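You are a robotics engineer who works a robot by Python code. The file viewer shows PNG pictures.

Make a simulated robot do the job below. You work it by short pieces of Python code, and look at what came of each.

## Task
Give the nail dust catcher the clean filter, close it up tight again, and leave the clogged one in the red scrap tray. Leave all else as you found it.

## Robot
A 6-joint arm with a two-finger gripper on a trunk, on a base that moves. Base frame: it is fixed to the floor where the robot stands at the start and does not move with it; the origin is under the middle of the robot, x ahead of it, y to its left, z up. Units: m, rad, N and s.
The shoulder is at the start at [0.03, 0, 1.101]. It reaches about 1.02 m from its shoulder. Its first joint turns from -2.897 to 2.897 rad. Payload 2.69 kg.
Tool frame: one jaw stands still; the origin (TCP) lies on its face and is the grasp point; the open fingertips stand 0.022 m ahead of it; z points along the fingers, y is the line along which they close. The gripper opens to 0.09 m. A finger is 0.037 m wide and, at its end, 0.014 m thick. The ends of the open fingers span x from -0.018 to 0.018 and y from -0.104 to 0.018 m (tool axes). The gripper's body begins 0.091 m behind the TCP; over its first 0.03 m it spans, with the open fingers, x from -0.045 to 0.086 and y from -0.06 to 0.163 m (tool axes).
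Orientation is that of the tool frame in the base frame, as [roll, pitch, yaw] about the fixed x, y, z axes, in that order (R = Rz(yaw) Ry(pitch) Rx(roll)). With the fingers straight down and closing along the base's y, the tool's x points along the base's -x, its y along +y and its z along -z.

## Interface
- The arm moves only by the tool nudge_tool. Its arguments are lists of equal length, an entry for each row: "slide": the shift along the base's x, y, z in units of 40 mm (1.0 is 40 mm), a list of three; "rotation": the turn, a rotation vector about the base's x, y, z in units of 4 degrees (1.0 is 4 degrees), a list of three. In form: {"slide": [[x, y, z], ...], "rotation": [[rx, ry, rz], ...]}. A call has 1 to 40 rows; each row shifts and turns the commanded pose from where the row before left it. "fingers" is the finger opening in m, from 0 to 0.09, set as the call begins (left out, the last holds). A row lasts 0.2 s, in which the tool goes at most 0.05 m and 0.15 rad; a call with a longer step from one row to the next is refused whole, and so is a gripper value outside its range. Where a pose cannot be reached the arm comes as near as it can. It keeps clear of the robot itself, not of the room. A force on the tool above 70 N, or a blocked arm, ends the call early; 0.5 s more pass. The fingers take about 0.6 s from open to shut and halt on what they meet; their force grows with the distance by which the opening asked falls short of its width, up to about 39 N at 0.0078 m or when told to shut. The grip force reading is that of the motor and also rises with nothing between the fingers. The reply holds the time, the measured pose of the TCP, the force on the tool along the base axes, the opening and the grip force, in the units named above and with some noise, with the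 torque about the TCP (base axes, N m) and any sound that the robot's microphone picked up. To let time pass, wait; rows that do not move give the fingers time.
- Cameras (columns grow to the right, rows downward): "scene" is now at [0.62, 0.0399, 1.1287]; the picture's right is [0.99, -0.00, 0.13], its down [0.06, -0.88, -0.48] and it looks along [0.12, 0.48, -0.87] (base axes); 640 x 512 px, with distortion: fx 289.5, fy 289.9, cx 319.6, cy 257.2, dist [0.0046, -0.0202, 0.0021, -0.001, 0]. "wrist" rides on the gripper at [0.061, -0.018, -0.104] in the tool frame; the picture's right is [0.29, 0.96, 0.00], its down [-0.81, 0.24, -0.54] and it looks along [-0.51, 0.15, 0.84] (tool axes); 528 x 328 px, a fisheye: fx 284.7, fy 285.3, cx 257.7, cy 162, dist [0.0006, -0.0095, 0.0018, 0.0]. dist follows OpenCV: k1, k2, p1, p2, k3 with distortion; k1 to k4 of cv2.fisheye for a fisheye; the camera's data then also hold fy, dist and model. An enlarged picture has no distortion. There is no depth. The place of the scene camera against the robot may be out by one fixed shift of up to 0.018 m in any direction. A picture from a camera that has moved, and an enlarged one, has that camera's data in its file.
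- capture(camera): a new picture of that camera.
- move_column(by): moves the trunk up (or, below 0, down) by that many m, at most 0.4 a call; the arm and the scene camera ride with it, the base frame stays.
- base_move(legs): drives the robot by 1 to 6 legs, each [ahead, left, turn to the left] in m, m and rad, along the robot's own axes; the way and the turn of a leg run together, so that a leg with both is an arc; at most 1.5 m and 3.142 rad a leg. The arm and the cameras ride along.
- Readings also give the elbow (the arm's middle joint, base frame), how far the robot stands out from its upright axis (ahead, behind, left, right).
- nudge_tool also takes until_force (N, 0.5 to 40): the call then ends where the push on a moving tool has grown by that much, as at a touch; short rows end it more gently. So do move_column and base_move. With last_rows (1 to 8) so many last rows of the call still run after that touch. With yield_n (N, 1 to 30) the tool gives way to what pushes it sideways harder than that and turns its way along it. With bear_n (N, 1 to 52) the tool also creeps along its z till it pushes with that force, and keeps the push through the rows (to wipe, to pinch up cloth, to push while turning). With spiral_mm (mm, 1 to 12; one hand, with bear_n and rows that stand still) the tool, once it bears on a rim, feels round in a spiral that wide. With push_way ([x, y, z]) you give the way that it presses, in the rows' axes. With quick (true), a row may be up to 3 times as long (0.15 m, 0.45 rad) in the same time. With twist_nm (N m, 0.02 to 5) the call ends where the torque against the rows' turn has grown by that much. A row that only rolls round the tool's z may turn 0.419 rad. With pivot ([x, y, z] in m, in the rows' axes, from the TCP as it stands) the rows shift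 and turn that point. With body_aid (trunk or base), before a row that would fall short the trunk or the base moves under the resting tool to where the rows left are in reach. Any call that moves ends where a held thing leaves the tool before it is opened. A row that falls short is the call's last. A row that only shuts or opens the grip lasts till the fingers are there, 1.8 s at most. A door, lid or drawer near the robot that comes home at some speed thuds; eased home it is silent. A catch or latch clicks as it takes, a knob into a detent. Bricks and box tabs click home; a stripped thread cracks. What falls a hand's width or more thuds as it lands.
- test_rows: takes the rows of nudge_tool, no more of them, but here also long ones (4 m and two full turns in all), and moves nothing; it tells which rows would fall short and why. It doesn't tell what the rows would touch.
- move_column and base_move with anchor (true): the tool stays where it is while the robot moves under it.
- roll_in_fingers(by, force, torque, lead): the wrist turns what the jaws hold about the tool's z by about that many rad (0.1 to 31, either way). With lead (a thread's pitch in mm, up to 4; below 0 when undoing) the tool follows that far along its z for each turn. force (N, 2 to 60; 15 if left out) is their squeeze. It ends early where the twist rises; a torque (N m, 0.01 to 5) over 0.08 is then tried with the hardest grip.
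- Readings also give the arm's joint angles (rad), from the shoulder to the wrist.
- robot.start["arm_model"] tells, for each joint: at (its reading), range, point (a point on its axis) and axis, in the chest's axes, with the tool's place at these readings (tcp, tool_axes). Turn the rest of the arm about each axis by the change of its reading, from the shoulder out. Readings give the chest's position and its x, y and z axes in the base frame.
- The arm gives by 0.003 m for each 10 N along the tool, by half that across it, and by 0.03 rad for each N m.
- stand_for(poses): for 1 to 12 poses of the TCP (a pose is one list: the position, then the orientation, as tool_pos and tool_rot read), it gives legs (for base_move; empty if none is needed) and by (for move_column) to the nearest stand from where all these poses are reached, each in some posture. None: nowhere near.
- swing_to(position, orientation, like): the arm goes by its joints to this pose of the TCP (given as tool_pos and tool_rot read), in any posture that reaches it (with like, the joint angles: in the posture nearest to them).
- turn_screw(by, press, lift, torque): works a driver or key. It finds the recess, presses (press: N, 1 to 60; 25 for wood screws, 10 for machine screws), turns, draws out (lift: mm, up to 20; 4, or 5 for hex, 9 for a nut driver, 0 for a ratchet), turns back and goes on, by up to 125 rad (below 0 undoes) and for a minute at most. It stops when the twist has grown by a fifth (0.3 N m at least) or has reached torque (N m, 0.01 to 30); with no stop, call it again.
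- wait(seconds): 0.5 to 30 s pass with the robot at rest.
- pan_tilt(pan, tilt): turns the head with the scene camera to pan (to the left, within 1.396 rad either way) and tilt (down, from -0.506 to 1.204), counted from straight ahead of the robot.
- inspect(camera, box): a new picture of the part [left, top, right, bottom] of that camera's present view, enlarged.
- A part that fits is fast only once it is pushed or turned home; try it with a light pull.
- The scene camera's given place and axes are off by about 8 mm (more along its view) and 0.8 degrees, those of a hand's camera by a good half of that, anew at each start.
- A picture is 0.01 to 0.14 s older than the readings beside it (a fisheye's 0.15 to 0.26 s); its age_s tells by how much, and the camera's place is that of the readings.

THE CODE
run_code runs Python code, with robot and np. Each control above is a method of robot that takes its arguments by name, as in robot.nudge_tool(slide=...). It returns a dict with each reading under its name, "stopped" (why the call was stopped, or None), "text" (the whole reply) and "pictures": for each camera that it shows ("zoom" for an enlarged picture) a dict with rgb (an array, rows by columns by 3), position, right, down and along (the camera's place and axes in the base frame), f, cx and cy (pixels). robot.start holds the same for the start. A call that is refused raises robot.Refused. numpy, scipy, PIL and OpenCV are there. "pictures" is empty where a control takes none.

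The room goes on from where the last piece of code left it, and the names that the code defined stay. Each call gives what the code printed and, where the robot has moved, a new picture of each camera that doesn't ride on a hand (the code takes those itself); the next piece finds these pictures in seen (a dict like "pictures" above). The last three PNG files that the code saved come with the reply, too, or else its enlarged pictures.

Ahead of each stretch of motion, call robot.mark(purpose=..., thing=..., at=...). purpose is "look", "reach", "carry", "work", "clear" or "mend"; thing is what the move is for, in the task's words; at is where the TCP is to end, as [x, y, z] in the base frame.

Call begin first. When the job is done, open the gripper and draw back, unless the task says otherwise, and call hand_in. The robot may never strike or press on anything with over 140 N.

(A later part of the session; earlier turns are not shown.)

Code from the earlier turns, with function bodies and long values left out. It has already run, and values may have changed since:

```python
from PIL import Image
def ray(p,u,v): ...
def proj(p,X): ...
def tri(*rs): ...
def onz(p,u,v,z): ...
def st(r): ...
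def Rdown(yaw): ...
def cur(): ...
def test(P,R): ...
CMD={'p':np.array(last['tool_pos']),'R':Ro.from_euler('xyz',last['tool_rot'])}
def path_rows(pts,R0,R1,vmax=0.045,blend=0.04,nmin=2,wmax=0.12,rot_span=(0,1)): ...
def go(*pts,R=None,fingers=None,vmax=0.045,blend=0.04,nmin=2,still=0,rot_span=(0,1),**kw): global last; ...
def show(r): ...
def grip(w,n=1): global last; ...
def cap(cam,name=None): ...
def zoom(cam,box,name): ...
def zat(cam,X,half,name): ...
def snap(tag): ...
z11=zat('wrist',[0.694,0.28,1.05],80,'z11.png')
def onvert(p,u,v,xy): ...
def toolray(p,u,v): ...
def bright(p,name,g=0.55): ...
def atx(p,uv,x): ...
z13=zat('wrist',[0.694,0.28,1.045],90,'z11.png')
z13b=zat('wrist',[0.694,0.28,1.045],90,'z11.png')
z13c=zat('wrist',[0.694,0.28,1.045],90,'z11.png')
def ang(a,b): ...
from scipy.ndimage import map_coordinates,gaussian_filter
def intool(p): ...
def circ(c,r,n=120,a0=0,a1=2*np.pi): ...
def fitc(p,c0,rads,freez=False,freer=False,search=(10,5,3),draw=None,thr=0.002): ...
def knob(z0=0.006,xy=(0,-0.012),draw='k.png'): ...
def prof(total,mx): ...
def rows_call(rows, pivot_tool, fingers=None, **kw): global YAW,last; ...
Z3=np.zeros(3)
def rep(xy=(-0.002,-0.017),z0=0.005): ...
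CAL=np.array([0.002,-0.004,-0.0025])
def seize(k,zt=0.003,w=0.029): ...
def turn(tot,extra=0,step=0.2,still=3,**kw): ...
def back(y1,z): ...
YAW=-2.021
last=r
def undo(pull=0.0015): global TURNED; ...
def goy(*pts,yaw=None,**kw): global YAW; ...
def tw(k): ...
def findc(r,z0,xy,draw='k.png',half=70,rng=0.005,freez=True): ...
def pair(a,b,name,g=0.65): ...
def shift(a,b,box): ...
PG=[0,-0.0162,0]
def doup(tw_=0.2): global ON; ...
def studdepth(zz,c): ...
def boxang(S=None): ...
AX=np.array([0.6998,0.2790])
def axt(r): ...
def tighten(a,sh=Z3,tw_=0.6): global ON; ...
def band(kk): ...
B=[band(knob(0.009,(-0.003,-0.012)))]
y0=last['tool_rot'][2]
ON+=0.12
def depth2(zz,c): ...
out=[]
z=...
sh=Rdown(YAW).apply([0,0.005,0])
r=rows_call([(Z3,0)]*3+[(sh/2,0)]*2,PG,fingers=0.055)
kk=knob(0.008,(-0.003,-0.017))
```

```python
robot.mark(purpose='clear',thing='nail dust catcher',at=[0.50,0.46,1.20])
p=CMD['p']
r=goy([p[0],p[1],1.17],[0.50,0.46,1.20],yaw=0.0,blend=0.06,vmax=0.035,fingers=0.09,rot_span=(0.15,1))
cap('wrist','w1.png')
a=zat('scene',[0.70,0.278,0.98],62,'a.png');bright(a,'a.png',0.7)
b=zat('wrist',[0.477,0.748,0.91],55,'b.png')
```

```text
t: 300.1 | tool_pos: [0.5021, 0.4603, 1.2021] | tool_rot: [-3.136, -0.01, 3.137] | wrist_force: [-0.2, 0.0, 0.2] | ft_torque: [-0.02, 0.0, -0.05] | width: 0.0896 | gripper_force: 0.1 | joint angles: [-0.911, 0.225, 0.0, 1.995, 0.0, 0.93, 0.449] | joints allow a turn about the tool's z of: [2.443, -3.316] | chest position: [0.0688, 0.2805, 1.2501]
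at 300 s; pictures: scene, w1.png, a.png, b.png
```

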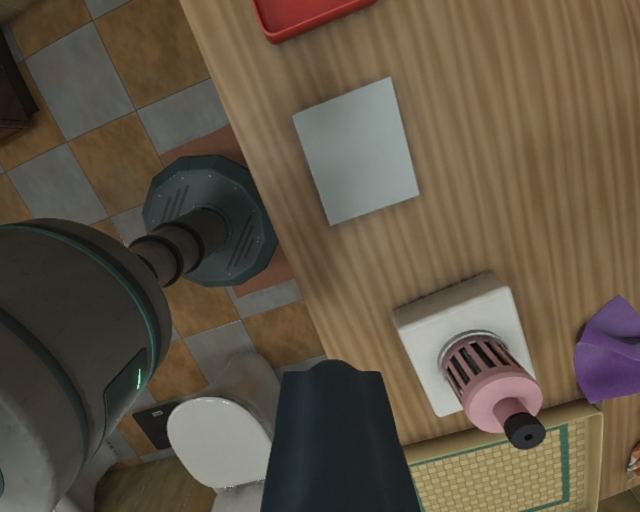

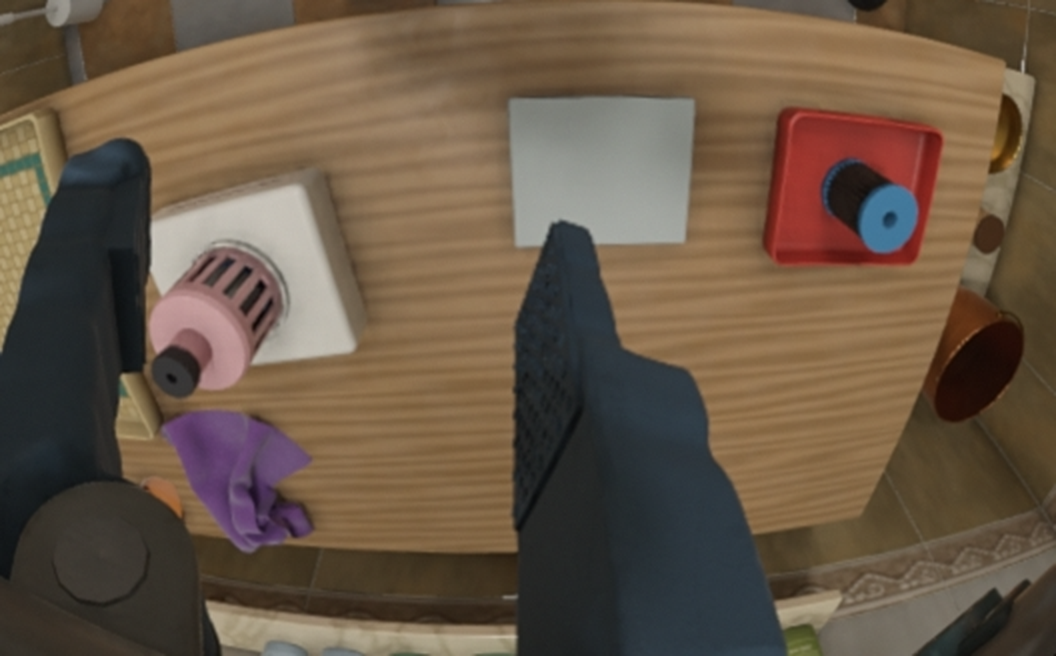

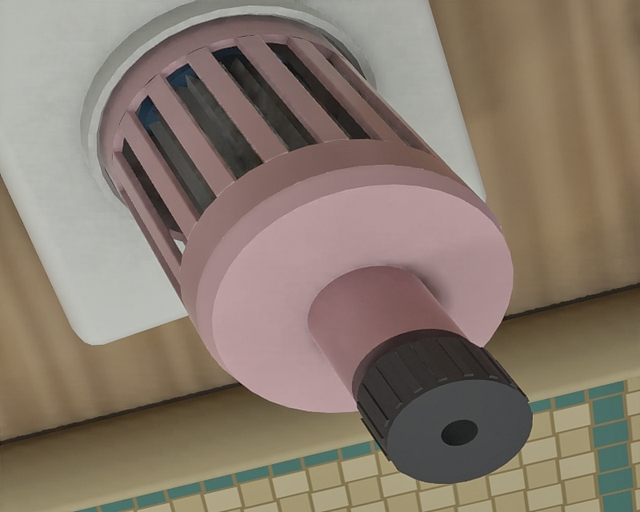

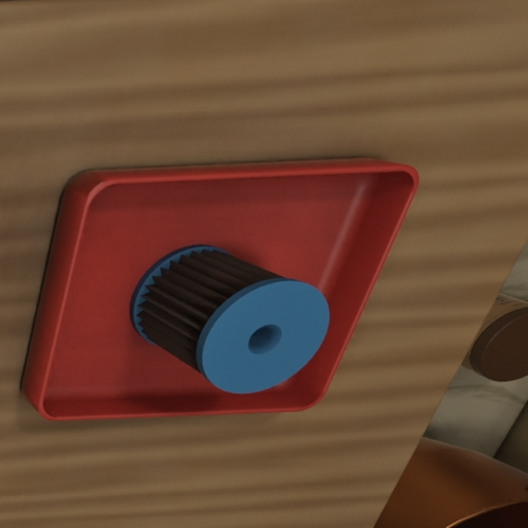

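Request:
hand_in()

```text
Handed in.
```

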